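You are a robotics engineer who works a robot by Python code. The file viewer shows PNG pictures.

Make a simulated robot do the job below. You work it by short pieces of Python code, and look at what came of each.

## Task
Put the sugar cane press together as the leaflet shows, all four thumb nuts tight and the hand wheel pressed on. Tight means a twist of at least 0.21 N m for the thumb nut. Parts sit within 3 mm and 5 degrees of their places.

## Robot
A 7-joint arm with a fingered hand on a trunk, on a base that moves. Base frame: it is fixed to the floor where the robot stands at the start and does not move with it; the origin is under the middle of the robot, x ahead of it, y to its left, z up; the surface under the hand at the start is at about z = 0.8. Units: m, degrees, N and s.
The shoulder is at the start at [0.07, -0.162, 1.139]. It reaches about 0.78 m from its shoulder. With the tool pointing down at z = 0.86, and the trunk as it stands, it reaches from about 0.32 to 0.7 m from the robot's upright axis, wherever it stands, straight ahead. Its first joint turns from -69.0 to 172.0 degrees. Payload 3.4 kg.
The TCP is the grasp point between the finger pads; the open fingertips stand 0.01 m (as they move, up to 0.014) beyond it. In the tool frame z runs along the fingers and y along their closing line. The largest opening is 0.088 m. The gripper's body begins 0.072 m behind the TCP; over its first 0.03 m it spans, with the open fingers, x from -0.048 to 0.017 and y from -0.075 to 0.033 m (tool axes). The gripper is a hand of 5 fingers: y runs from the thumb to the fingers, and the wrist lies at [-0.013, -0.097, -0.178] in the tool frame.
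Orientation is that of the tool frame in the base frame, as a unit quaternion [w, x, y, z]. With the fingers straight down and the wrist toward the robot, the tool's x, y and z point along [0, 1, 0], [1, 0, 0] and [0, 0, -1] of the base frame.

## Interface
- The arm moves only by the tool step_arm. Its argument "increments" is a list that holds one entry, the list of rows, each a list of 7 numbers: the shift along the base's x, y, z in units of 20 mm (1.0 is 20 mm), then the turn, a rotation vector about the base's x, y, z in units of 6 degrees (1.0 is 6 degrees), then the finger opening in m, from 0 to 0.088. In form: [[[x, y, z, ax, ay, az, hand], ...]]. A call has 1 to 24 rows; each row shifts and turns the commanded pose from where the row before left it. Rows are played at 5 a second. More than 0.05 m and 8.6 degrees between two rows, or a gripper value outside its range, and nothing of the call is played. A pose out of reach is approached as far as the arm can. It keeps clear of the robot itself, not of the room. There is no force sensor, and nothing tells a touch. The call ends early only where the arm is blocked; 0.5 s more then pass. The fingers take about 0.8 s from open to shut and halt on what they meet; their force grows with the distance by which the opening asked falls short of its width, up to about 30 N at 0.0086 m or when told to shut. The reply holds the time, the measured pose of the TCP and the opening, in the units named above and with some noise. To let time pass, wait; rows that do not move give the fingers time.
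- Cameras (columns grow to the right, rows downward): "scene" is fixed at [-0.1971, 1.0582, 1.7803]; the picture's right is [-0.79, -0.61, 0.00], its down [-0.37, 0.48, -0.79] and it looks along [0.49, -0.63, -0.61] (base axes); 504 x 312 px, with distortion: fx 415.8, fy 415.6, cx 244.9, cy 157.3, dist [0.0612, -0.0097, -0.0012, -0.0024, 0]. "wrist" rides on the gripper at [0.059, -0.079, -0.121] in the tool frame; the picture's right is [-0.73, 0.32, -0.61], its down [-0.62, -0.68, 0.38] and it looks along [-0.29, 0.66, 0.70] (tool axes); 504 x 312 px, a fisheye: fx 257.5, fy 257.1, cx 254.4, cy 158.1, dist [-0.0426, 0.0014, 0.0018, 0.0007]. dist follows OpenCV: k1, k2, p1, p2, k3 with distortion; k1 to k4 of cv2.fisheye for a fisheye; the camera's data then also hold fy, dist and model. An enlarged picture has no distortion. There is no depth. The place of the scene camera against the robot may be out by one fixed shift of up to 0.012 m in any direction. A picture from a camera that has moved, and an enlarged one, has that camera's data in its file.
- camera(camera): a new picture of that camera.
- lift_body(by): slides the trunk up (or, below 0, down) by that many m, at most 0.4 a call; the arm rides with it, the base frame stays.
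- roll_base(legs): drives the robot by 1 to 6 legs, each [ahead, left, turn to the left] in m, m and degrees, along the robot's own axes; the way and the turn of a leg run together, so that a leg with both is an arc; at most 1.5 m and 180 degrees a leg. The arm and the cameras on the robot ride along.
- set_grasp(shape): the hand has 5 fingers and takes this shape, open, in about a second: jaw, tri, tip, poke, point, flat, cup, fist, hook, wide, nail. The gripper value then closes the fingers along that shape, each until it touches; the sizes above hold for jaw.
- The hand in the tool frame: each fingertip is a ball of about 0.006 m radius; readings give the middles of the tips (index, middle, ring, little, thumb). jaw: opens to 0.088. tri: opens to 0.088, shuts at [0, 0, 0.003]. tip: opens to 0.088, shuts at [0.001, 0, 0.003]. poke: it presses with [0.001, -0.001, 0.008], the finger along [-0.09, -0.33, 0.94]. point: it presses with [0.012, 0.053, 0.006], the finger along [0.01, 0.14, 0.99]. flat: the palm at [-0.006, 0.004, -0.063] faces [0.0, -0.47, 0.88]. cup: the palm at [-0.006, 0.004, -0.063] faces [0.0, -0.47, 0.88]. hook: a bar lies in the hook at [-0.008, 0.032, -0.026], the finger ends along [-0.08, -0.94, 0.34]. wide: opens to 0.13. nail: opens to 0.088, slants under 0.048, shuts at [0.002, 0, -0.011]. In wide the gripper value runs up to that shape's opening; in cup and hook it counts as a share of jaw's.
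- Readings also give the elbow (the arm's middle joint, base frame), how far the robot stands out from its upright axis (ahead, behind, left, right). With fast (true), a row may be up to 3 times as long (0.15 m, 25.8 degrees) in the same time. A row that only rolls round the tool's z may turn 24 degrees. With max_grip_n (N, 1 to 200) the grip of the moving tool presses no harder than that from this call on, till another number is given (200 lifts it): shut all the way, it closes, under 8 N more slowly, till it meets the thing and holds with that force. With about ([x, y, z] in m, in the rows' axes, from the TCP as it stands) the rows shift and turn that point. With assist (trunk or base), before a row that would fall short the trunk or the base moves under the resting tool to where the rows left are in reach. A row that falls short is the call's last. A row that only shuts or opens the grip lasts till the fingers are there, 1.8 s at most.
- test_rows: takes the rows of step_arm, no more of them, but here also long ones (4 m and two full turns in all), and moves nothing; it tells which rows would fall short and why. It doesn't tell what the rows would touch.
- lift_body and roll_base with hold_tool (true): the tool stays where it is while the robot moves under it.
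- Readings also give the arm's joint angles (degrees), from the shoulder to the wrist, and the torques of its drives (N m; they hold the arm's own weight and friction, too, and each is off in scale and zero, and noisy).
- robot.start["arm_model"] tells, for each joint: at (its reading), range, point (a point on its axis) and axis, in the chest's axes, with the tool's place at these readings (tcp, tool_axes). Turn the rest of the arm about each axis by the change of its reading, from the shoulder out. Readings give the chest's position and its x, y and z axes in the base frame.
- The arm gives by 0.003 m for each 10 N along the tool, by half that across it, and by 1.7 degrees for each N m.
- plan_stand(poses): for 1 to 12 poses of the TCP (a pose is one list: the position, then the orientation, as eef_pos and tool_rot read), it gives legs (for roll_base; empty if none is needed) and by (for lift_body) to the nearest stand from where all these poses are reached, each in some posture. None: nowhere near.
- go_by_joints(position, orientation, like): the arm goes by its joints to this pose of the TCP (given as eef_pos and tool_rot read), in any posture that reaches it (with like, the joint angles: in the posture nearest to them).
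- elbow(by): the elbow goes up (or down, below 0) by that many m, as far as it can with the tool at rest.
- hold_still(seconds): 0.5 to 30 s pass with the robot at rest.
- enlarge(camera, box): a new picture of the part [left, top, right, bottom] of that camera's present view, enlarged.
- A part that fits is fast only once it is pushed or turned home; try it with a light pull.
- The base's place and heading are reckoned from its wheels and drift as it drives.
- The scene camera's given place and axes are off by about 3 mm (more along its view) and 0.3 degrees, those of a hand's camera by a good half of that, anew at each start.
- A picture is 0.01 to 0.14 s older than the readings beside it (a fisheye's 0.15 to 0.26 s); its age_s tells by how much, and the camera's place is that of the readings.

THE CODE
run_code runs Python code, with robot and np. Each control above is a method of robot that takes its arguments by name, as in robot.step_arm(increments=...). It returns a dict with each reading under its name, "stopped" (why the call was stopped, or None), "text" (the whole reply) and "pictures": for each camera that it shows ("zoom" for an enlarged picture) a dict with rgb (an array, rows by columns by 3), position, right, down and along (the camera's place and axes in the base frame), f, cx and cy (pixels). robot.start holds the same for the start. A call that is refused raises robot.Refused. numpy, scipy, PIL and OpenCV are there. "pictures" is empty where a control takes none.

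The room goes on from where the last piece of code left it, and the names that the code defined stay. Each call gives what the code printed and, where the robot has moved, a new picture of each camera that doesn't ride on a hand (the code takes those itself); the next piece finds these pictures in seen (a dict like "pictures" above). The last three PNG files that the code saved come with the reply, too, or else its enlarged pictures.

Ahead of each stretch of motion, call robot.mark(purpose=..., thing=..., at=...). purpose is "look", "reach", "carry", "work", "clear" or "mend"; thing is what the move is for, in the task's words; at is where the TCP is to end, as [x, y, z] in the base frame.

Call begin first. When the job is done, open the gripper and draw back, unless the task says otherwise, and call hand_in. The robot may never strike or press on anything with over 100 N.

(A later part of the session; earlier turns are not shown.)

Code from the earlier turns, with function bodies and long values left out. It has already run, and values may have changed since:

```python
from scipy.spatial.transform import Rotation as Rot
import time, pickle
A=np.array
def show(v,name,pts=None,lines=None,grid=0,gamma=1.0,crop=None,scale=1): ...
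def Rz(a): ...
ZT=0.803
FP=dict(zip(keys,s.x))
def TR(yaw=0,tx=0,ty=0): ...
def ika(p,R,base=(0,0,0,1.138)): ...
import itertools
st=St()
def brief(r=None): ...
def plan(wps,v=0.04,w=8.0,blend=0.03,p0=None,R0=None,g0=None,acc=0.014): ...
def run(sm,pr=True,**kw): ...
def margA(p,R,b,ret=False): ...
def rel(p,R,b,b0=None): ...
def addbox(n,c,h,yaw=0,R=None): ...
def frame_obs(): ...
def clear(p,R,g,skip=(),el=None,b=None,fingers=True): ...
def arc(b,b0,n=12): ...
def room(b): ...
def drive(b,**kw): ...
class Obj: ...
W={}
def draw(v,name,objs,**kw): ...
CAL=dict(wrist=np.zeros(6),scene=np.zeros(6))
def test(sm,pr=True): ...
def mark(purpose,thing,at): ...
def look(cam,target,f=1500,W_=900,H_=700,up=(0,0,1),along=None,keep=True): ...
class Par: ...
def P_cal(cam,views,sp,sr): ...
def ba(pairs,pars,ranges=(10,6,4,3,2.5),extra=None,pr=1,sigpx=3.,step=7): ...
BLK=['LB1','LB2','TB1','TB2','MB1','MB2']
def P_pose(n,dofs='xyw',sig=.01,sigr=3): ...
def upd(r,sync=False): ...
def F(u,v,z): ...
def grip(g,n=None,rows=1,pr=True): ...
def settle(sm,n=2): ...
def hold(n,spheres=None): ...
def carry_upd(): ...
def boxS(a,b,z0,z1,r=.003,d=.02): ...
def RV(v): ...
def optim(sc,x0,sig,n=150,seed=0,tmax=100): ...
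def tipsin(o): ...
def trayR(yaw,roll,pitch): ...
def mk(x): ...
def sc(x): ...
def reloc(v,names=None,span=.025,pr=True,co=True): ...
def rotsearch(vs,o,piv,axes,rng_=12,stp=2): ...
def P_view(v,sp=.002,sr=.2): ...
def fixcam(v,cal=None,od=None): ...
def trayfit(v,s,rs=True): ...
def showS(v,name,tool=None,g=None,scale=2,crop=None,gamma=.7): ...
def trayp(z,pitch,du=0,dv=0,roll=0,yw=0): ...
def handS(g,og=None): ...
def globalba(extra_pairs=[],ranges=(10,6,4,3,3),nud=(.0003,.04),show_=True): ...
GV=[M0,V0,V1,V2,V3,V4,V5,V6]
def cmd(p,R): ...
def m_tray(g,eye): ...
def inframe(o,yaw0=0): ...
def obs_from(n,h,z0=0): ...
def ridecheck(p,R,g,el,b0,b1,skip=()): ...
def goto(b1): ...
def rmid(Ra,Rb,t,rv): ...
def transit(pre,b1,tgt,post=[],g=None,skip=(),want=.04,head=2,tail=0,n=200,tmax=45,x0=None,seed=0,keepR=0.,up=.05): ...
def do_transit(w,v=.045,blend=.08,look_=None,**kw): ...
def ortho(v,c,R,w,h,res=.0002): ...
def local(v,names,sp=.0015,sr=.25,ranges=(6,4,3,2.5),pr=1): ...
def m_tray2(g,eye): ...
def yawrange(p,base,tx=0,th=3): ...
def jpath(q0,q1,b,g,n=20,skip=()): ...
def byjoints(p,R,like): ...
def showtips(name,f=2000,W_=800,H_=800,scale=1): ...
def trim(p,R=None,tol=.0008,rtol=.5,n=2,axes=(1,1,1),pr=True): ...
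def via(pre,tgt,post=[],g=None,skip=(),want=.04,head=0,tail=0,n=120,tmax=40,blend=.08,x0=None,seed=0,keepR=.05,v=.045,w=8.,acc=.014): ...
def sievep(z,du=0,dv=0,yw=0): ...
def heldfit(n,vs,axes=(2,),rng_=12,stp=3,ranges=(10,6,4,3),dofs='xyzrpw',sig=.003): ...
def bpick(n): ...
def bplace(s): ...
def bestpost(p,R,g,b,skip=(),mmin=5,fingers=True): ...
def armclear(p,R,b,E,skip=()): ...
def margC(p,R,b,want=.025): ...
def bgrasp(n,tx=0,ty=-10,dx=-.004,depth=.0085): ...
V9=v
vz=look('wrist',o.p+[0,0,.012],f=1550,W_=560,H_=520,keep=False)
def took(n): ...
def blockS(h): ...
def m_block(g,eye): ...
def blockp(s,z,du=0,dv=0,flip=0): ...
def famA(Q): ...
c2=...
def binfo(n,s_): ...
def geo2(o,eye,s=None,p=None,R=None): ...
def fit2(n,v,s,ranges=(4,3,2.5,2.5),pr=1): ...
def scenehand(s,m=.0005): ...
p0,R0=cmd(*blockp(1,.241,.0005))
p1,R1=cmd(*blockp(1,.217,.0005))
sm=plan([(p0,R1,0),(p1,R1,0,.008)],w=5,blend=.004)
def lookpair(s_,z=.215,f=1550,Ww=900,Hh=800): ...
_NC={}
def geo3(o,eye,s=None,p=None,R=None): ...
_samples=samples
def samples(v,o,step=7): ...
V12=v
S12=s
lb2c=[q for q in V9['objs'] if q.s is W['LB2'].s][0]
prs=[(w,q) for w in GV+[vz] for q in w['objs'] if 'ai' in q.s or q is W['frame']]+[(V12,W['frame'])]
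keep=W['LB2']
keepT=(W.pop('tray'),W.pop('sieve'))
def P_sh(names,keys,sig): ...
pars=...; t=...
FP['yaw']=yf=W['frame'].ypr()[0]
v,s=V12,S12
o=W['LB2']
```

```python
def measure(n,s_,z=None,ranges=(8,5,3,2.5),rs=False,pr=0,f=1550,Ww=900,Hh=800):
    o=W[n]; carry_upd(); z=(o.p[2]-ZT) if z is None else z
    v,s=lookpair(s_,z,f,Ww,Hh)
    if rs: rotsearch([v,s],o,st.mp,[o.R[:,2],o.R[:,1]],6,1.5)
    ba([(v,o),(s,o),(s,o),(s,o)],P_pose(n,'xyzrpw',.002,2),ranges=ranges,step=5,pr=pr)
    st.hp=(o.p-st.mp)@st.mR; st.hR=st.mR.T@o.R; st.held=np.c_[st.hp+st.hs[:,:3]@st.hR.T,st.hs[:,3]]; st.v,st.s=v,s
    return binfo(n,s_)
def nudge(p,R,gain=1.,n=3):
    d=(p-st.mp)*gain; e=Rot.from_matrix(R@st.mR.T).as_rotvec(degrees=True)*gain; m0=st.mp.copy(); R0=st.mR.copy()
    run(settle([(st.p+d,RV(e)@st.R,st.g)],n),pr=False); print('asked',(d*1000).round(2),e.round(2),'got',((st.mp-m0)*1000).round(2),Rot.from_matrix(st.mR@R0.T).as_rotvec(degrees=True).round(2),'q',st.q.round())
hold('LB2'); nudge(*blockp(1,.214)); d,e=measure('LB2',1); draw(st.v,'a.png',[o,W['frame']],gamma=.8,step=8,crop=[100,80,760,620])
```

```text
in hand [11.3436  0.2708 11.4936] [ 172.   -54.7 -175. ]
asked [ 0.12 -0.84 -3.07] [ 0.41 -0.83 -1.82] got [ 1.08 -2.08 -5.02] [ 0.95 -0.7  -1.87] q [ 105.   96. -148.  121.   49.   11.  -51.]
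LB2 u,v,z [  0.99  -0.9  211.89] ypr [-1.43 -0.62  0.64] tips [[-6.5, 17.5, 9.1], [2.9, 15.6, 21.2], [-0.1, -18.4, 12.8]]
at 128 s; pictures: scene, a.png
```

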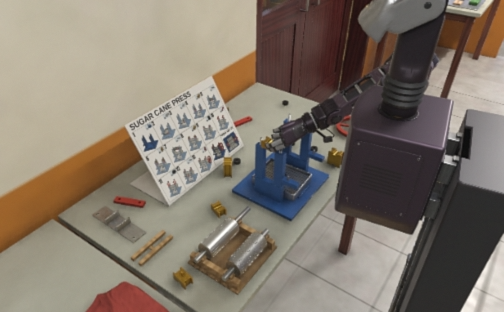

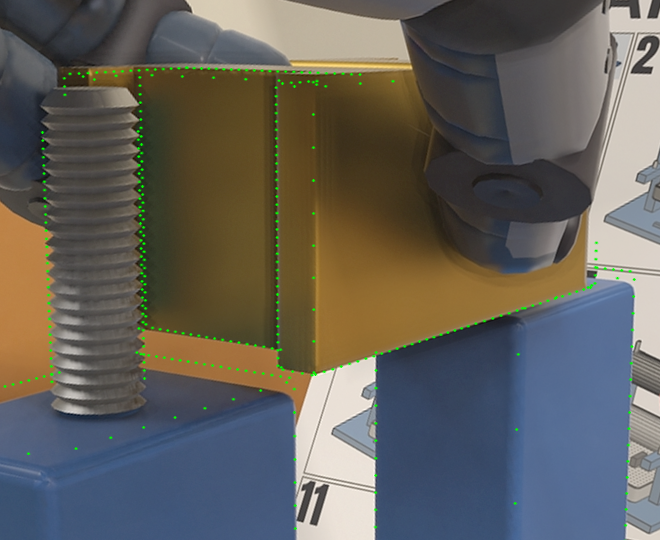

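```python
def lookpair(s_,z=.215,f=1550,Ww=900,Hh=800):
    v=look('wrist',F(0,s_*.085,z),f=f,W_=Ww,H_=Hh); s=look('scene',F(0,s_*.085,z),f=2500,W_=260,H_=240); scenehand(s)
    local(v,['frame'],pr=0,ranges=(24,16,10,6,4,3)); ba([(s,W['frame'])],P_view(s,.0005,.03),ranges=(3,2.5),pr=0); print('view nudge',(v['nudge']*1000).round(1),end=' '); return v,s
m0=st.mp.copy(); r=robot.hold_still(seconds=.5); upd(r); print((st.mp-m0)*1000,st.q)
d,e=measure('LB2',1,ranges=(14,8,5,3,2.5)); draw(st.v,'a.png',[o,W['frame']],gamma=.8,step=8,crop=[100,80,760,620]); draw(st.s,'b.png',[o,W['frame']],gamma=.8,scale=4,step=4,crop=[30,20,230,200])
```

```text
[-0.0182 -0.1078  0.0645] [ 104.9   96.3 -148.1  120.6   48.7   10.9  -51. ]
view nudge [ 1.3  0.1  1.2  1.2  1.1 -0.6] LB2 u,v,z [  0.47  -0.57 213.06] ypr [-0.19 -0.06  0.34] tips [[-5.7, 17.2, 8.1], [3.5, 15.0, 20.2], [-0.2, -18.9, 11.6]]
at 128 s; pictures: scene, a.png, b.png
```

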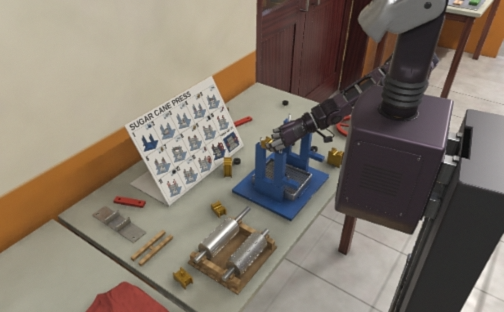

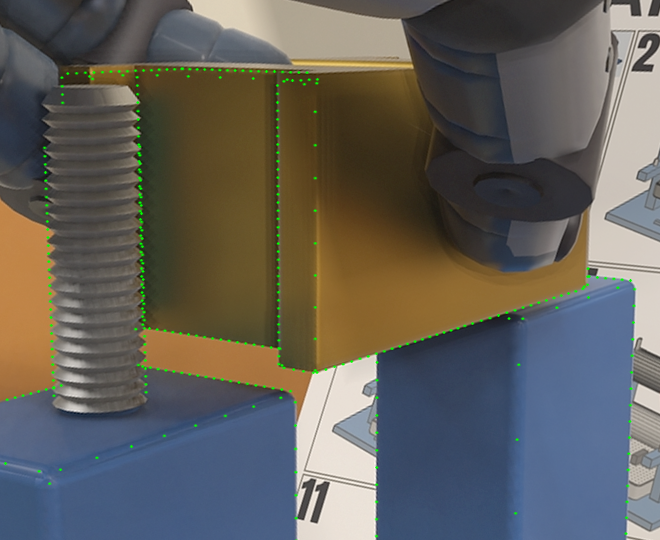

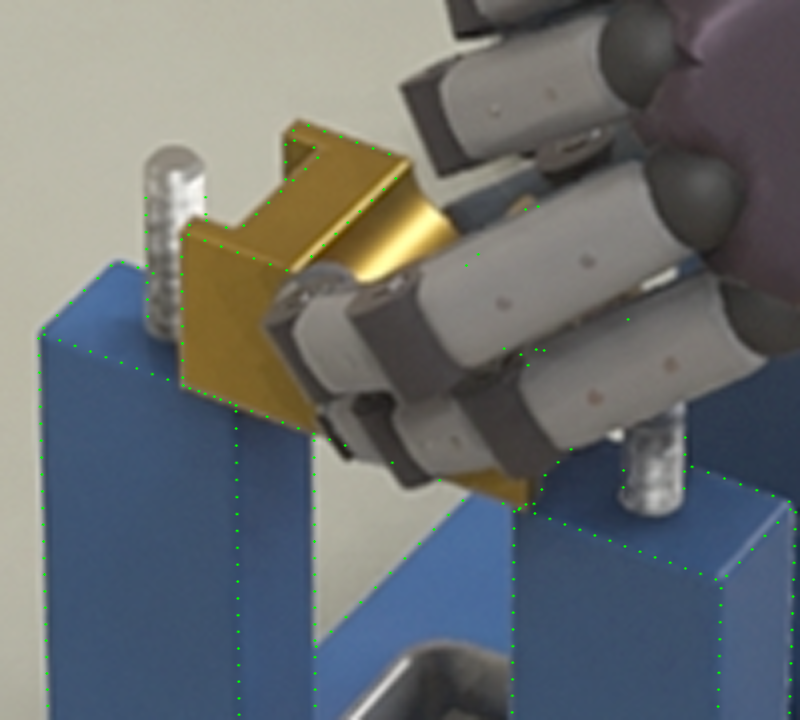

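```python
def shift(d,rv=(0,0,0),n=3):
    "small shift in the frame's axes (mm, degrees)"
    Rf=W['frame'].R; m0=st.mp.copy(); run(settle([(st.p+Rf@A(d,float)/1000,RV(Rf@A(rv,float))@st.R,st.g)],n),pr=False); print('asked',A(d).round(2),'got',((st.mp-m0)@Rf*1000).round(2),'q',st.q.round(1))
shift([-.4,.5,0]); d,e=measure('LB2',1); show(st.v,'a.png',crop=[300,300,760,600],gamma=.8)
```

```text
asked [-0.4  0.5  0. ] got [-1.09  2.   -0.27] q [ 104.9   96.3 -148.1  120.9   50.8   10.6  -53.4]
view nudge [ 0.1  1.3  1.5 -0.2  1.   1.3] LB2 u,v,z [  0.28   0.46 212.54] ypr [-1.64 -0.06 -0.47] tips [[-7.0, 17.8, 8.4], [2.2, 15.8, 20.6], [-0.6, -18.2, 11.8]]
at 129 s; pictures: scene, a.png
```

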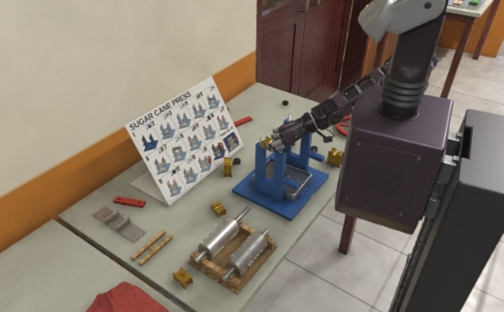

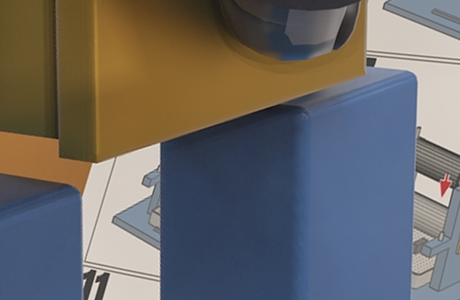

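```python
def trunk(by,pr=True):
    m0=st.mp.copy(); R0=st.mR.copy(); r=robot.lift_body(by=float(by)); upd(r); st.p=st.p+[0,0,by]
    if pr: print('trunk',by,'got',((st.mp-m0)@W['frame'].R*1000).round(2),Rot.from_matrix(st.mR@R0.T).as_rotvec(degrees=True).round(2),'t',r['time_s'],'w',r['gripper_width'],r['stopped'] or '')
shift([0,-.25,0],[0,0,.8],n=1)
trunk(-.005); r=robot.hold_still(seconds=.5); upd(r); d,e=measure('LB2',1,z=.212,ranges=(14,8,5,3,2.5)); draw(st.v,'a.png',[o],gamma=.8,step=8,crop=[100,80,760,620]); show(st.s,'b.png',gamma=.8,scale=4,crop=[30,20,230,200])
```

```text
asked [ 0.   -0.25  0.  ] got [-0.95 -1.62  0.94] q [ 101.7   96.  -145.2  120.4   47.2   11.6  -49.8]
trunk -0.005 got [-0.24  1.05 -5.65] [-0.09  0.1  -0.07] t 130.2 w 0.0217 
view nudge [0.8 1.9 1.5 1.1 2.  1. ] LB2 u,v,z [ -0.41   0.31 208.23] ypr [-0.28 -0.53  0.05] tips [[-7.3, 17.6, 8.1], [1.4, 15.6, 20.5], [-0.6, -17.9, 13.6]]
at 131 s; pictures: scene, a.png, b.png
```

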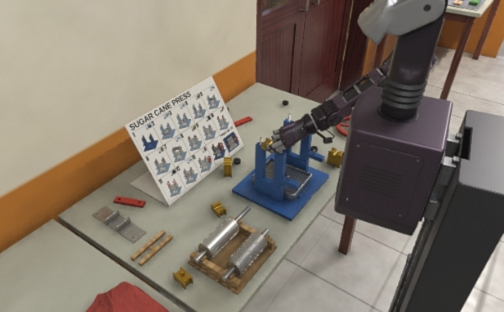

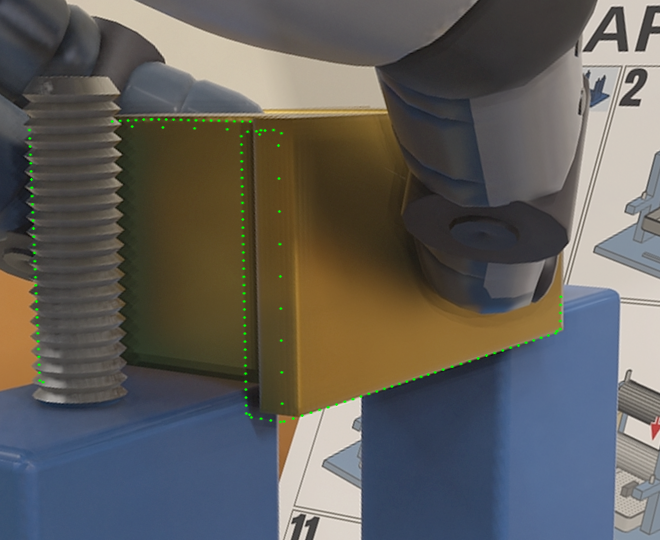

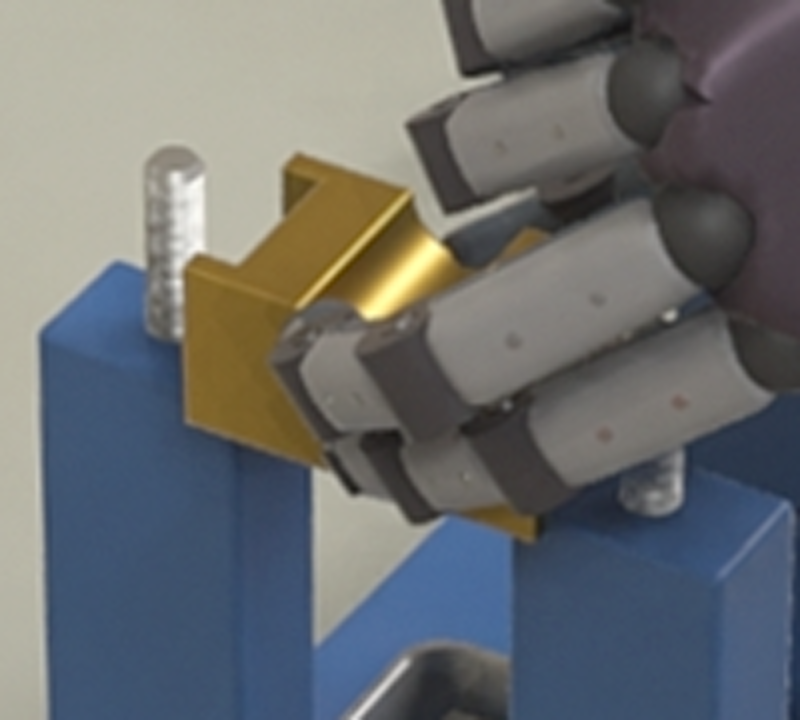

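```python
trunk(-.014); r=robot.hold_still(seconds=.5); upd(r); d,e=measure('LB2',1,z=.205,ranges=(14,8,5,3,2.5)); draw(st.v,'a.png',[o],gamma=.8,step=8,scale=.7); show(st.s,'b.png',gamma=.8,scale=3)
h=st.held; st.held=np.zeros((0,4)); print([(round(c[0]*1000),c[1:]) for z in(0,-.004,-.008,-.012,-.016) for c in[clear(st.mp+[0,0,z],st.mR,.04) ]]); st.held=h
```

```text
trunk -0.014 got [ 1.73  0.59 -6.59] [ 0.46 -0.72 -0.01] t 131.5 w 0.0225 
view nudge [-0.5  0.5  1.3 -0.2 -0.5  0.9] LB2 u,v,z [  2.24   0.82 200.99] ypr [-0.24  1.11 -1.48] tips [[-7.5, 17.0, 8.3], [1.1, 15.1, 22.1], [-1.4, -18.6, 13.1]]
[(15, ('studLF', 0)), (13, ('studLF', 13)), (10, ('studLF', 13)), (7, ('studLF', 13)), (6, ('studLF', 13))]
at 132 s; pictures: scene, a.png, b.png
```

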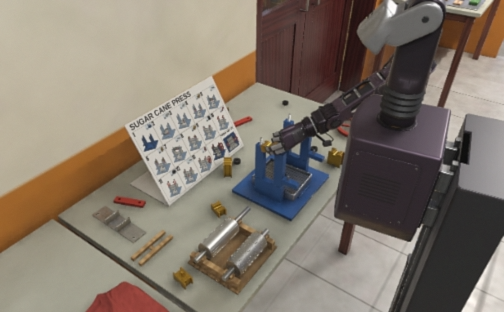

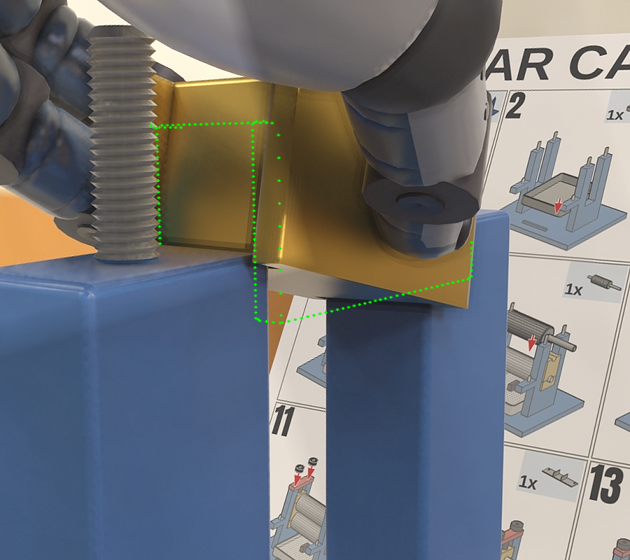

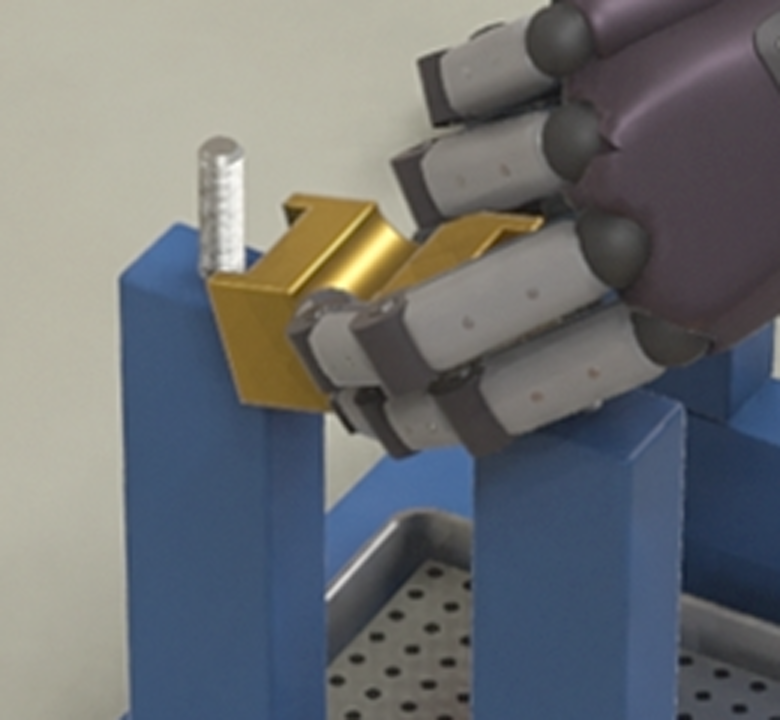

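```python
mark('mend','lower bearing block',st.p+[0,0,.008])
trunk(.008); r=robot.hold_still(seconds=.5); upd(r); brief(); carry_upd()
v,s=lookpair(1,.21); piv=o.p+o.R@[-.004,0,.011]; M=RV(o.R[:,1]*15); o.R=M@o.R; o.p=piv+M@(o.p-piv)
rotsearch([v,s],o,piv,[o.R[:,2],o.R[:,1]],6,1.5); ba([(v,o),(s,o),(s,o),(s,o)],P_pose('LB2','xyzrpw',.002,2),ranges=(16,10,6,4,3),step=5); binfo('LB2',1); hold('LB2')
draw(v,'a.png',[o],gamma=.8,step=8); draw(s,'b.png',[o],gamma=.8,scale=3,step=4)
```

```text
trunk 0.008 got [ 0.32 -0.88  1.17] [-0.36  0.67  0.15] t 132.7 w 0.0221 
t 133.2 p [0.3775 0.1861 1.0189] dp [ 1.6  0.5 -0.4] dr [ 0.1 -0.1 -0. ] w 0.0221 q [  96   95 -139  120   50   12  -52] el [ 0.09 -0.06  1.29] base [-0.071  0.383 12.712  1.312] 
view nudge [ 0.3  0.9  1.5  0.2  1.4 -0.4] turned (np.float64(0.0), np.float64(-4.5))
ba n 396 median |r| 0.37 px inl 0.87
LB2 u,v,z [ -1.04  -0.55 202.34] ypr [-0.31 13.87  0.15] tips [[-5.6, 17.6, 6.5], [-1.2, 16.7, 20.8], [-2.0, -17.5, 10.1]]
in hand [11.8003 -0.1503  9.8524] [ 165.   -68.2 -167. ]
at 133 s; pictures: scene, a.png, b.png
```

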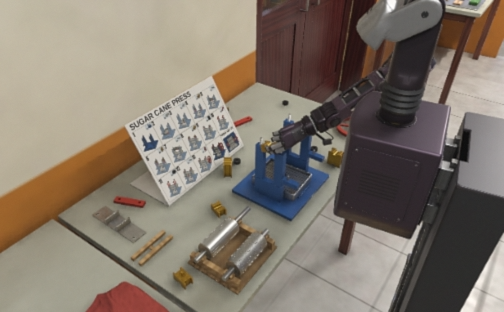

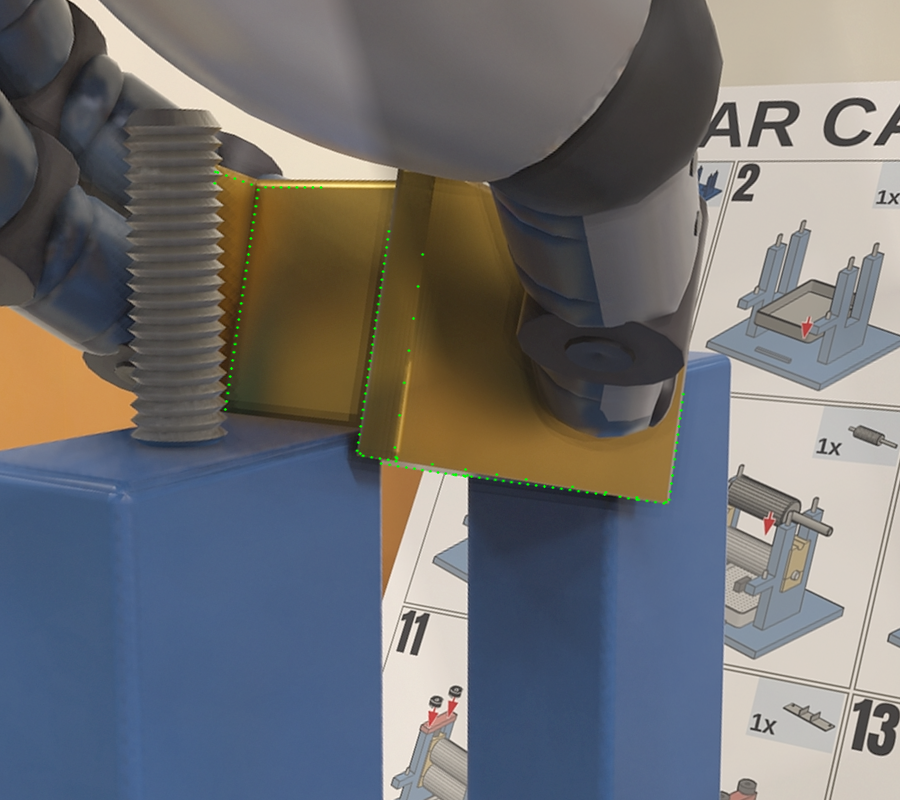

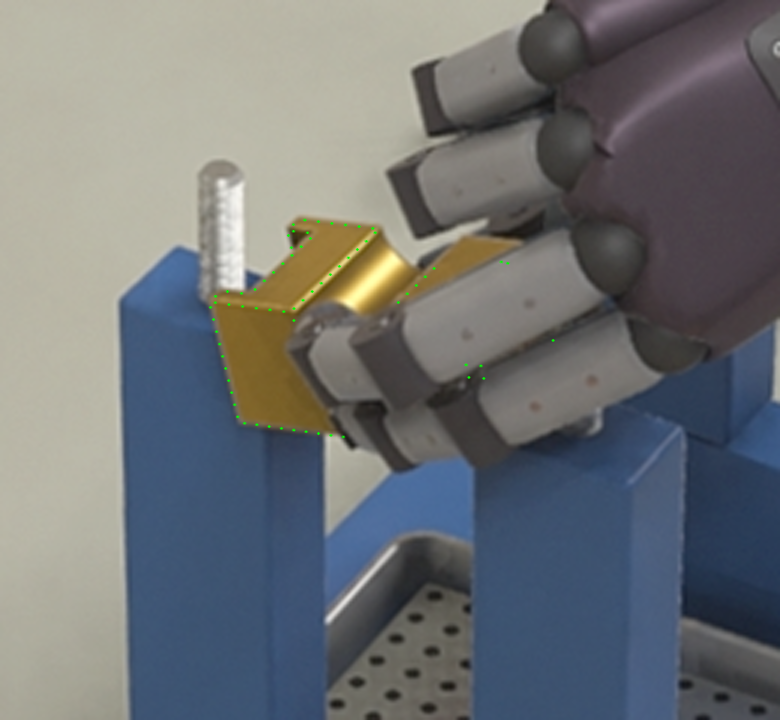

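```python
piv=F(.0207,.085,.21); M=RV(W['frame'].R[:,1]*-7); p1=piv+M@(st.p-piv)+W['frame'].R@[.0008,.0003,0]; R1=M@st.R
h=st.held; st.held=np.zeros((0,4)); print(clear(p1,R1,.027),clear(p1,R1,.045)); st.held=h
sm=plan([(p1,R1,0)],w=2.5,v=.004); sm=[(st.p+(p1-st.p)*t,RV(W['frame'].R[:,1]*-7*t)@st.R,0) for t in(.2,.45,.75,1)]
if test(sm):
    run(settle(sm)); d,e=measure('LB2',1,z=.205,rs=True,ranges=(16,10,6,4,3)); draw(st.v,'a.png',[o],gamma=.8,step=8,scale=.7); draw(st.s,'b.png',[o],gamma=.8,scale=3,step=4)
```

```text
(0.010348459598057278, 'studLF', 13) (0.010348459598057278, 'studLF', 13)
test(4 rows): every row is in reach
t 134.5 p [0.3764 0.1876 1.0191] dp [0.6 1.7 2.8] dr [ 0.   0.  -0.2] w 0.0218 q [  96   94 -146  120   67   22  -76] el [ 0.1  -0.06  1.29] base [-0.071  0.382 12.712  1.314] 
view nudge [-1.1  1.7  1.3 -0.4  1.1  2.7] turned (np.float64(3.0), np.float64(6.0))
LB2 u,v,z [ -1.72   0.48 202.52] ypr [ 1.44 14.05  1.27] tips [[-4.4, 18.4, 6.1], [-1.8, 17.5, 20.9], [-3.1, -17.2, 12.7]]
at 135 s; pictures: scene, a.png, b.png
```

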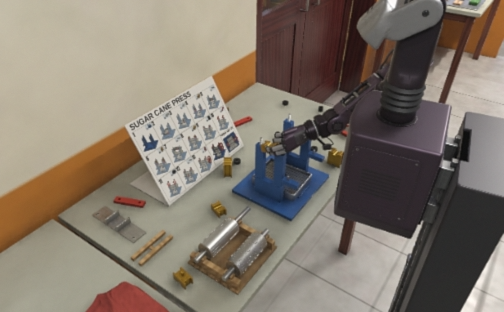

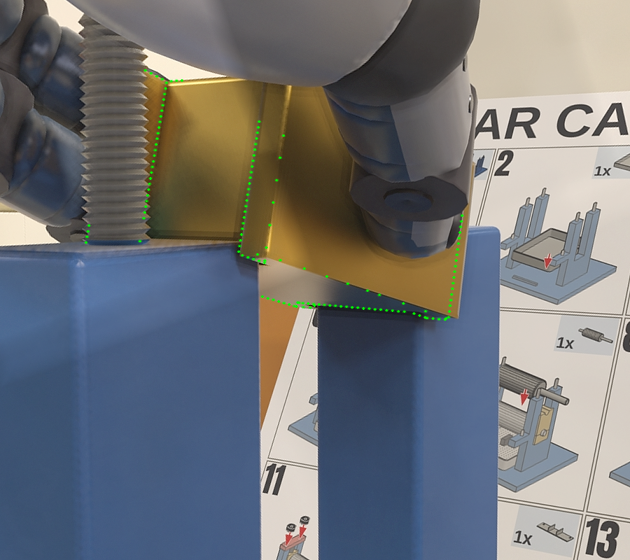

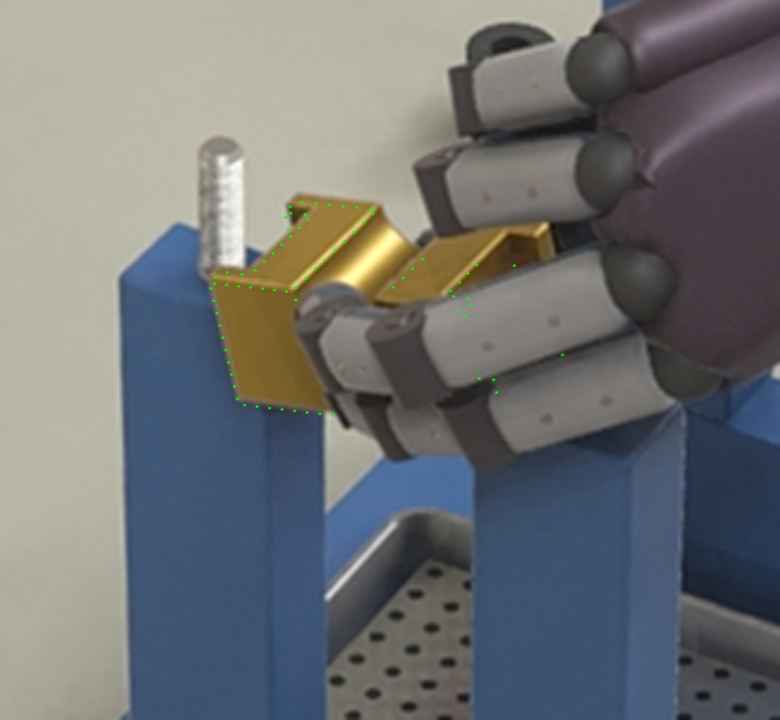

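```python
def arcmove(piv,deg,d=(0,0,0),ts=(.2,.45,.75,1),base=None):
    p0,R0=base or (st.p,st.R); ax=W['frame'].R[:,1]
    return [(piv+RV(ax*deg*t)@(p0-piv)+W['frame'].R@A(d,float)*t/1000,RV(ax*deg*t)@R0,st.g) for t in ts]
sm=arcmove(F(-.021,.085,.207),-8,(.6,.5,4.5)); h=st.held; st.held=np.zeros((0,4)); print(clear(*sm[-1][:2],.027)); st.held=h
if test(sm):
    run(settle(sm)); d,e=measure('LB2',1,z=.205,rs=True,ranges=(16,10,6,4,3)); draw(st.v,'a.png',[o],gamma=.8,step=8,scale=.7); draw(st.s,'b.png',[o],gamma=.8,scale=3,step=4)
```

```text
(0.01201045297156704, 'studLF', 12)
test(4 rows): every row is in reach
t 135.8 p [0.3747 0.186  1.0213] dp [-0.4 -0.4 -1.7] dr [-0.   0.   0.2] w 0.0218 q [  93   91 -148  119   71   33  -87] el [ 0.11 -0.06  1.29] base [-0.071  0.382 12.712  1.314] 
view nudge [ 1.1  1.4  1.9  1.3 -0.9  4.3] turned (np.float64(-3.0), np.float64(-4.5))
LB2 u,v,z [ -0.21  -0.35 205.06] ypr [-0.67  1.15  1.16] tips [[-5.8, 17.4, 6.5], [-1.8, 16.8, 21.0], [-0.9, -19.4, 11.5]]
at 136 s; pictures: scene, a.png, b.png
```

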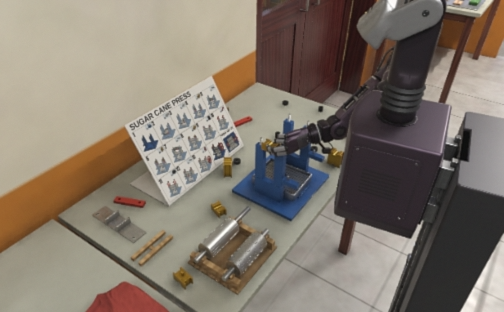

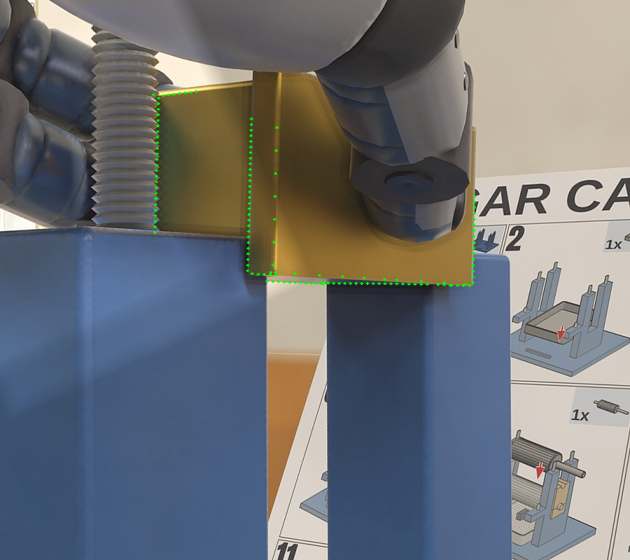

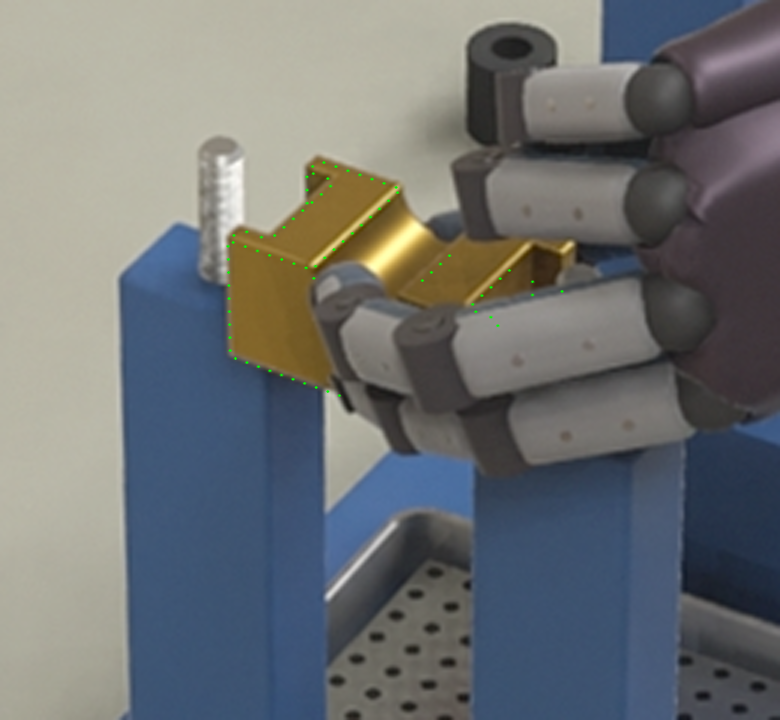

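```python
mark('carry','lower bearing block',st.p+[0,0,-.004])
trunk(-.004); r=robot.hold_still(seconds=.5); upd(r); d,e=measure('LB2',1,z=.205,rs=True,ranges=(12,8,5,3))
def seated(n,s_,z,name='b.png',f=2500,Ww=330,Hh=420):
    o=W[n]; o.p=F(0,s_*W['frame'].s['sv'],z); o.R=Rz(yf+(180 if (o.R[:,0]@W['frame'].R[:,0])<0 else 0)); s=look('scene',F(0,s_*.085,.15),f=f,W_=Ww,H_=Hh); scenehand(s); ba([(s,W['frame'])],P_view(s,.0005,.03),ranges=(3,2.5),pr=0)
    draw(s,name,[o],scale=2.2,step=5,gamma=.8); return s
if abs(e[1])<4 and d[2]<205:
    mark('clear','lower bearing block',st.p+[-.02,0,.05]); grip(.044,rows=2); st.hn=None; st.held=np.zeros((0,4)); s=seated('LB2',1,.079)
else: draw(st.v,'a.png',[o],gamma=.8,step=8,scale=.7)
```

```text
trunk -0.004 got [-0.93  2.03 -4.37] [ 0.05  0.02 -0.  ] t 136.7 w 0.0218 
view nudge [ 0.1  2.9  1.8 -0.7  1.9 -0.5] turned (np.float64(4.5), np.float64(-1.5))
LB2 u,v,z [ -0.08   1.06 200.93] ypr [ 1.3  -0.84  0.84] tips [[-6.1, 18.2, 6.5], [-1.7, 17.3, 20.8], [-3.6, -17.2, 13.9]]
t 138.8 p [0.3734 0.188  1.0174] dp [-1.8  1.6 -1.7] dr [0.1 0.  0.1] w 0.0441 q [  92   91 -148  118   72   34  -87] el [ 0.11 -0.06  1.29] base [-0.069  0.383 12.712  1.311] 
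tips [[0.0078, 0.028, 0.0027], [-0.0068, 0.0268, 0.0023], [-0.0205, -0.0059, -0.047], [-0.0298, -0.0074, -0.0532], [-0.0003, -0.029, 0.0019]]
at 139 s; pictures: scene, b.png
```

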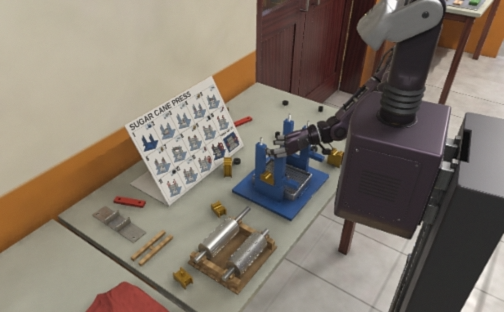

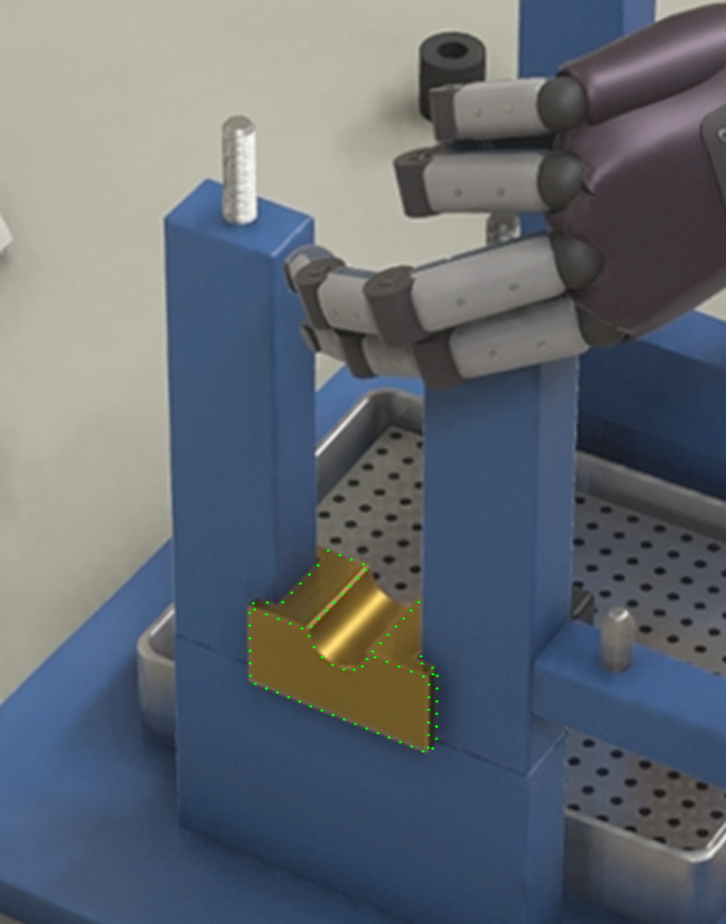

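```python
addbox('LB2',F(0,.085,.091),[.026,.015,.0125],yf)
def famA(Q): return (Q[:,2]<10)&(Q[:,0]>5)&(((Q[:,4]>-20)&(Q[:,5]<5))|((Q[:,5]>-5)&(Q[:,6]>-100)&(Q[:,4]>-100)&~((Q[:,4]<0)&(Q[:,6]<0))))
o=W['LB1']
for tx,ty in((0,-15),(5,-15),(8,-15),(5,-20),(8,-10)):
    pg,Rg=bgrasp('LB1',tx,ty,0,.014); print(tx,ty,clear(pg,Rg,.044,skip=('LB1','table')),[tuple(np.round(margC(pg,Rg,(*st.base[:3],z)),3)) for z in(1.31,1.37)])
pg,Rg=bgrasp('LB1',6,-15,0,.014)
sm=via([(st.p+[-.012,0,.045],None,.044)],(pg+[0,.01,.085],Rg),[(pg,Rg,.044)],g=.044,head=3,want=.03,n=200)
```

```text
0 -15 (0.01442723661931563, 'postLB', 36) [(np.float64(13.364), np.float64(0.014)), (np.float64(15.535), np.float64(0.013))]
5 -15 (0.030247308582831117, 'postLB', 36) [(np.float64(16.174), np.float64(0.02)), (np.float64(14.424), np.float64(0.026))]
8 -15 (0.03996216753051851, 'postLB', 36) [(np.float64(15.489), np.float64(0.028)), (np.float64(19.246), np.float64(0.028))]
5 -20 (0.03583213832300847, 'postLB', 36) [(np.float64(15.719), np.float64(0.026)), (np.float64(16.778), np.float64(0.026))]
8 -10 (0.03419393392152924, 'postLB', 36) [(np.float64(12.22), np.float64(0.025)), (np.float64(16.856), np.float64(0.028))]
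via [0.42  0.219 1.131] [ 0.2 -1.7  9.3 -0.9]
rows 18 margin 12.2 end q [ 44  39 -79  74  56 -29 -22] clear [(0.039, 'studLB', 21, 6), (0.043, 'studLB', 22, 7), (0.044, 'studLF', 42, 12)]
test(18 rows): every row is in reach
at 139 s; pictures: scene
```

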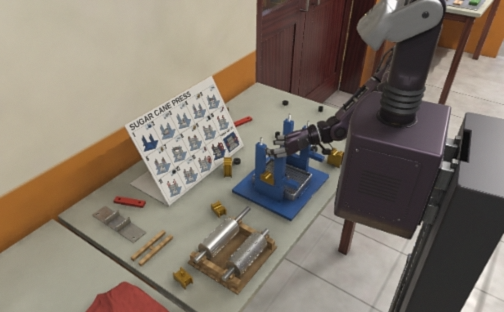

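```python
pg,Rg=bgrasp('LB1',3,-20,0,.014)
sm=via([(st.p+[-.012,0,.045],None,.044)],(pg+[0,.01,.085],Rg),[(pg,Rg,.044)],g=.044,head=3,want=.03,n=60,x0=st.x)
def hover_measure(n,names,f=1300):
    o=W[n]; v=look('wrist',o.p+[0,0,.012],f=f,W_=900,H_=750); reloc(v,names,span=.008); return v
if st.ok:
    mark('reach','lower bearing block',pg); run(settle(sm)); v=hover_measure('LB1',['LB1','TB1','FT','BAR1'],1000); draw(v,'a.png',list(W.values()),scale=.7)
    pg,Rg=bgrasp('LB1',3,-20,0,.014); print([clear(pg+[0,0,z],Rg,.044,('LB1','table'),st.el+[0,0,(z-.085)*k],st.base) for z in(0,.03) for k in(.7,1.)])
```

```text
via [0.419 0.208 1.131] [ 0.2 -6.5  5.9  1.5]
rows 18 margin 12.2 end q [ 46  40 -86  77  42 -22  -7] clear [(0.034, 'studLB', 21, 6), (0.036, 'studLF', 42, 12), (0.036, 'studLF', 43, 11)]
test(18 rows): every row is in reach
t 142.8 p [0.469  0.3507 0.8978] dp [ 0.  -1.7 -1.9] dr [ 0.1 -0.  -0.1] w 0.0441 q [  76   46 -116   96   34  -25   24] el [0.29 0.1  1.23] base [-0.07   0.384 12.712  1.298] 
ba n 234 median |r| 0.57 px inl 0.82
reloc shift mm [ 4.5  1.9 -0. ] deg -0.27
[(-0.018023342580711053, 'studLF', 42), (-0.025868519839719543, 'studLF', 42), (0.006063890946297584, 'studLF', 42), (-0.00018631758901820755, 'studLF', 42)]
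at 143 s; pictures: scene, a.png
```

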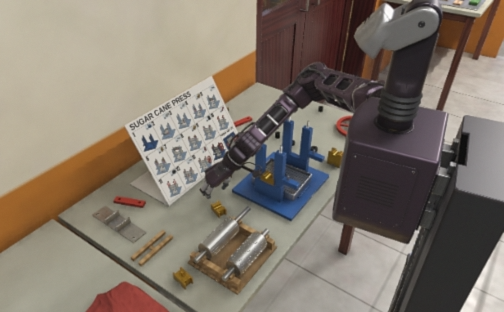

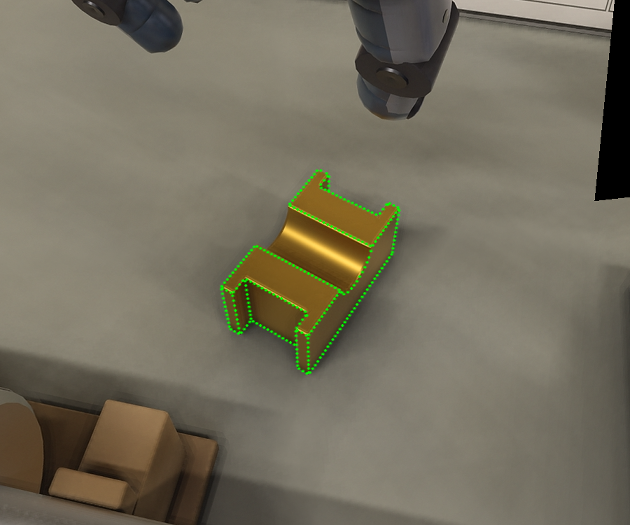

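```python
def swivels(p,R,b,skip=()):
    Q,m,E=ika(p,R,b); k=np.where((Q[:,2]<10)&(Q[:,0]>0)&(Q[:,5]<0)&(Q[:,4]>-60))[0]; c=armclear(p,R,b,E[k],skip)
    for i,ci in zip(k,c): print('  el',E[i].round(3),'c %.3f'%ci,'m',int(m[i]),Q[i].round().astype(int))
print('now'); swivels(st.mp,st.mR,st.base)
for z in(1.3,1.36): print('final',z); swivels(pg,Rg,(*st.base[:3],z))
```

```text
now
  el [0.24  0.083 1.131] c 0.016 m 37 [ 41  46 -65  96  46 -43 -15]
  el [0.229 0.088 1.115] c 0.012 m 34 [ 36  44 -57  96  45 -46 -20]
  el [0.219 0.095 1.099] c 0.009 m 31 [ 32  42 -49  96  45 -50 -24]
  el [0.209 0.103 1.084] c 0.007 m 27 [ 28  39 -43  96  44 -53 -29]
  el [0.199 0.114 1.07 ] c 0.006 m 24 [ 24  35 -36  96  42 -56 -33]
  el [0.19  0.126 1.058] c 0.007 m 21 [ 22  32 -30  96  41 -60 -37]
  el [0.181 0.139 1.046] c 0.010 m 18 [ 20  28 -25  96  39 -63 -41]
  el [0.173 0.154 1.036] c 0.013 m 15 [ 18  25 -20  96  38 -66 -45]
  el [0.166 0.171 1.027] c 0.018 m 12 [ 17  21 -15  96  36 -68 -50]
  el [0.16  0.188 1.02 ] c 0.023 m 9 [ 16  17 -10  96  33 -71 -54]
  el [0.154 0.207 1.014] c 0.028 m 7 [ 15  13  -6  96  31 -74 -58]
  el [0.15  0.226 1.01 ] c 0.034 m 4 [ 15   9  -1  96  28 -76 -62]
  el [0.147 0.245 1.008] c 0.041 m 2 [ 15   5   3  96  26 -78 -67]
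  el [0.145 0.265 1.008] c 0.047 m 0 [ 15   0   8  96  23 -80 -71]
  el [0.33  0.146 1.286] c 0.054 m 1 [  92   35 -145   96   -1  -18   78]
  el [0.324 0.132 1.273] c 0.054 m 8 [  89   38 -139   96   10  -18   62]
  el [0.316 0.119 1.26 ] c 0.051 m 14 [  85   41 -132   96   19  -20   48]
  el [0.309 0.108 1.246] c 0.049 m 22 [  81   43 -125   96   27  -21   36]
  el [0.3   0.098 1.23 ] c 0.046 m 29 [  76   46 -117   96   34  -24   25]
  el [0.291 0.091 1.214] c 0.044 m 38 [  71   47 -109   96   38  -27   16]
  el [0.281 0.085 1.198] c 0.037 m 46 [  65   48 -100   96   41  -30    8]
  el [0.271 0.082 1.181] c 0.031 m 48 [ 59  49 -91  96  43 -33   1]
  el [0.261 0.08  1.164] c 0.026 m 44 [ 53  48 -82  96  45 -36  -5]
  el [0.25  0.081 1.147] c 0.020 m 41 [ 47  47 -73  96  45 -40 -10]
final 1.3
  el [0.212 0.11  1.085] c -0.019 m 46 [ 30  38 -57  80  46 -34 -30]
  el [0.201 0.116 1.073] c -0.018 m 43 [ 26  36 -50  80  45 -37 -35]
  el [0.191 0.123 1.062] c -0.017 m 40 [ 23  34 -43  80  45 -40 -40]
  el [0.182 0.132 1.051] c -0.014 m 37 [ 20  31 -37  80  44 -43 -44]
  el [0.173 0.143 1.042] c -0.010 m 34 [ 18  28 -31  80  43 -46 -48]
  el [0.164 0.155 1.033] c -0.005 m 32 [ 16  25 -25  80  41 -49 -53]
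  el [0.157 0.168 1.026] c -0.000 m 29 [ 15  21 -20  80  39 -52 -57]
  el [0.15  0.182 1.019] c 0.005 m 26 [ 13  18 -15  80  38 -54 -61]
  el [0.144 0.196 1.014] c 0.010 m 24 [ 13  15 -10  80  36 -57 -65]
  el [0.14  0.212 1.01 ] c 0.015 m 21 [ 12  11  -5  80  33 -59 -69]
  el [0.136 0.228 1.007] c 0.021 m 17 [ 12   7   0  80  31 -61 -73]
  el [0.133 0.245 1.006] c 0.026 m 13 [ 12   4   5  80  29 -63 -77]
  el [0.132 0.262 1.005] c 0.030 m 9 [ 13   0  10  80  26 -65 -81]
  el [0.327 0.17  1.222] c 0.017 m 1 [  78   30 -146   80  -30  -18  105]
  el [0.32  0.157 1.214] c 0.011 m 7 [  76   32 -140   80  -22  -16   92]
  el [0.313 0.145 1.204] c 0.006 m 13 [  73   35 -133   80  -11  -15   76]
  el [0.305 0.134 1.194] c 0.000 m 20 [  70   37 -126   80    1  -14   60]
  el [0.296 0.125 1.183] c -0.005 m 27 [  66   39 -119   80   13  -15   43]
  el [0.287 0.117 1.172] c -0.010 m 35 [  61   41 -112   80   23  -16   28]
  el [0.277 0.111 1.16 ] c -0.014 m 43 [  57   42 -104   80   31  -18   15]
  el [0.267 0.107 1.147] c -0.017 m 51 [ 52  42 -96  80  37 -20   4]
  el [0.256 0.104 1.135] c -0.019 m 55 [ 47  42 -88  80  41 -23  -4]
  el [0.245 0.103 1.122] c -0.019 m 54 [ 43  42 -80  80  43 -26 -12]
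  el [0.234 0.103 1.109] c -0.018 m 52 [ 38  41 -72  80  45 -28 -19]
  el [0.223 0.106 1.097] c -0.018 m 49 [ 34  40 -64  80  46 -31 -24]
final 1.36
  el [0.201 0.149 1.116] c -0.002 m 34 [ 26  29 -51  64  52 -28 -48]
  el [0.192 0.155 1.108] c -0.002 m 34 [ 23  27 -45  64  51 -30 -52]
  el [0.184 0.162 1.101] c -0.000 m 34 [ 21  25 -38  64  50 -33 -56]
  el [0.176 0.17  1.094] c 0.002 m 33 [ 19  23 -32  64  48 -36 -60]
  el [0.169 0.18  1.088] c 0.004 m 30 [ 18  20 -27  64  46 -38 -64]
  el [0.163 0.19  1.083] c 0.008 m 28 [ 17  18 -21  64  44 -41 -68]
  el [0.158 0.201 1.078] c 0.011 m 25 [ 16  15 -15  64  42 -43 -71]
  el [0.153 0.213 1.075] c 0.015 m 21 [ 15  12 -10  64  40 -45 -75]
  el [0.149 0.225 1.072] c 0.019 m 18 [ 15   9  -5  64  38 -47 -79]
  el [0.146 0.238 1.07 ] c 0.023 m 15 [ 14   6   1  64  35 -49 -83]
  el [0.145 0.251 1.069] c 0.028 m 12 [ 15   3   6  64  33 -51 -86]
  el [0.314 0.199 1.229] c 0.024 m 0 [  68   23 -147   64  -52  -17  130]
  el [0.309 0.188 1.224] c 0.020 m 6 [  66   25 -141   64  -49  -14  122]
  el [0.303 0.178 1.218] c 0.016 m 12 [  64   28 -134   64  -44  -12  111]
  el [0.297 0.169 1.211] c 0.012 m 19 [  61   30 -128   64  -35  -10   98]
  el [0.29  0.161 1.203] c 0.008 m 25 [  58   31 -121   64  -21   -8   78]
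  el [0.282 0.154 1.195] c 0.004 m 32 [  55   33 -114   64   -1   -8   53]
  el [0.274 0.148 1.187] c 0.001 m 34 [  52   34 -107   64   19   -8   28]
  el [0.265 0.143 1.178] c -0.002 m 34 [  49   34 -100   64   34  -10    8]
  el [0.256 0.14  1.169] c -0.004 m 34 [ 45  35 -93  64  43 -12  -6]
  el [0.247 0.138 1.16 ] c -0.006 m 34 [ 42  35 -86  64  49 -14 -17]
  el [0.238 0.138 1.151] c -0.007 m 34 [ 38  34 -79  64  52 -17 -25]
  el [0.228 0.138 1.142] c -0.007 m 34 [ 35  33 -71  64  53 -20 -32]
  el [0.219 0.141 1.133] c -0.006 m 34 [ 32  32 -64  64  53 -22 -38]
  el [0.21  0.144 1.124] c -0.004 m 34 [ 29  31 -58  64  53 -25 -43]
at 143 s; pictures: none, as the robot has not moved
```

```python
def worst(p,R,b,lo=-147,hi=-90,skip=()):
    Q,m,E=ika(p,R,b)
    if not len(m): return -1,-1
    k=famA(Q)&(Q[:,2]>lo)&(Q[:,2]<hi)&(m>2)
    if k.sum()<2: return -1,-1
    return float(m[k].max()),float(armclear(p,R,b,E[k],skip).min())
out=[]
for b in itertools.product((-.14,-.1,-.06),(.42,.46,.5,.54,.58),(-10,0,12,25),(1.26,1.3,1.35)):
    if room(b)<.04: continue
    m1,c1=worst(pg,Rg,b); m2,c2=worst(st.mp,st.mR,b)
    if m1>8 and m2>8: out.append((round(min(c1,.025)*1000+min(m1,20)*.2-np.hypot(b[0]+.07,b[1]-.384)*30-abs(b[2]-12)*.05-abs(b[3]-1.3)*20,1),b,int(m1),round(c1,3),int(min(margA(F(0,-.085,z),TR(yf+90,3,-20),b) for z in(.21,.27)))))
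out.sort(reverse=True)
for q in out[:6]: print(q)
```

```text
(np.float64(23.6), (-0.14, 0.46, 25, 1.35), 16, 0.025, -1)
(np.float64(23.2), (-0.14, 0.54, 25, 1.3), 25, 0.029, -1)
(np.float64(23.1), (-0.1, 0.58, 12, 1.3), 27, 0.028, -1)
(np.float64(23.0), (-0.14, 0.54, 12, 1.3), 15, 0.028, -1)
(np.float64(22.9), (-0.1, 0.5, 25, 1.35), 29, 0.024, -1)
(np.float64(22.8), (-0.1, 0.54, 25, 1.3), 43, 0.024, -1)
at 143 s; pictures: none, as the robot has not moved
```

```python
b1=(-.12,.54,24,st.base[3]); print(room(b1),worst(pg,Rg,b1))
al=[(*rel(st.p,st.R,bb,st.base),st.g) for bb in arc(b1,st.base,8)]
if test(al):
    drive(b1,hold_tool=True); st.stand+=1; r=robot.hold_still(seconds=.5); upd(r)
    v=hover_measure('LB1',['LB1','TB1','FT','BAR1'],1000); draw(v,'a.png',list(W.values()),scale=.6)
    pg,Rg=bgrasp('LB1',3,-20,0,.014); print([clear(pg+[0,0,z],Rg,.044,('LB1','table'),st.el+[0,0,(z-.085)*k],st.base) for z in(0,.03) for k in(.7,1.)],worst(pg,Rg,st.base))
```

```text
0.08746816736292301 (34.58867436829931, 0.026575915242989065)
test(8 rows): every row is in reach
t 146.7 p [0.4728 0.3648 0.899 ] dp [0. 0. 0.] dr [0. 0. 0.] w 0.0441 q [  94   67 -148   82   24    8   35] el [0.24 0.23 1.28] base [-0.121  0.546 24.639  1.299] 
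ba n 234 median |r| 0.22 px inl 0.86
reloc shift mm [-2.1 -9.5  0. ] deg -0.54
[(0.026279499600630973, 'postLF', 43), (0.024520276200725222, 'postLF', 43), (0.029244709526309295, 'postLB', 44), (0.029244709526309295, 'postLB', 44)] (33.52180970178693, 0.026905431419170095)
at 147 s; pictures: scene, a.png
```

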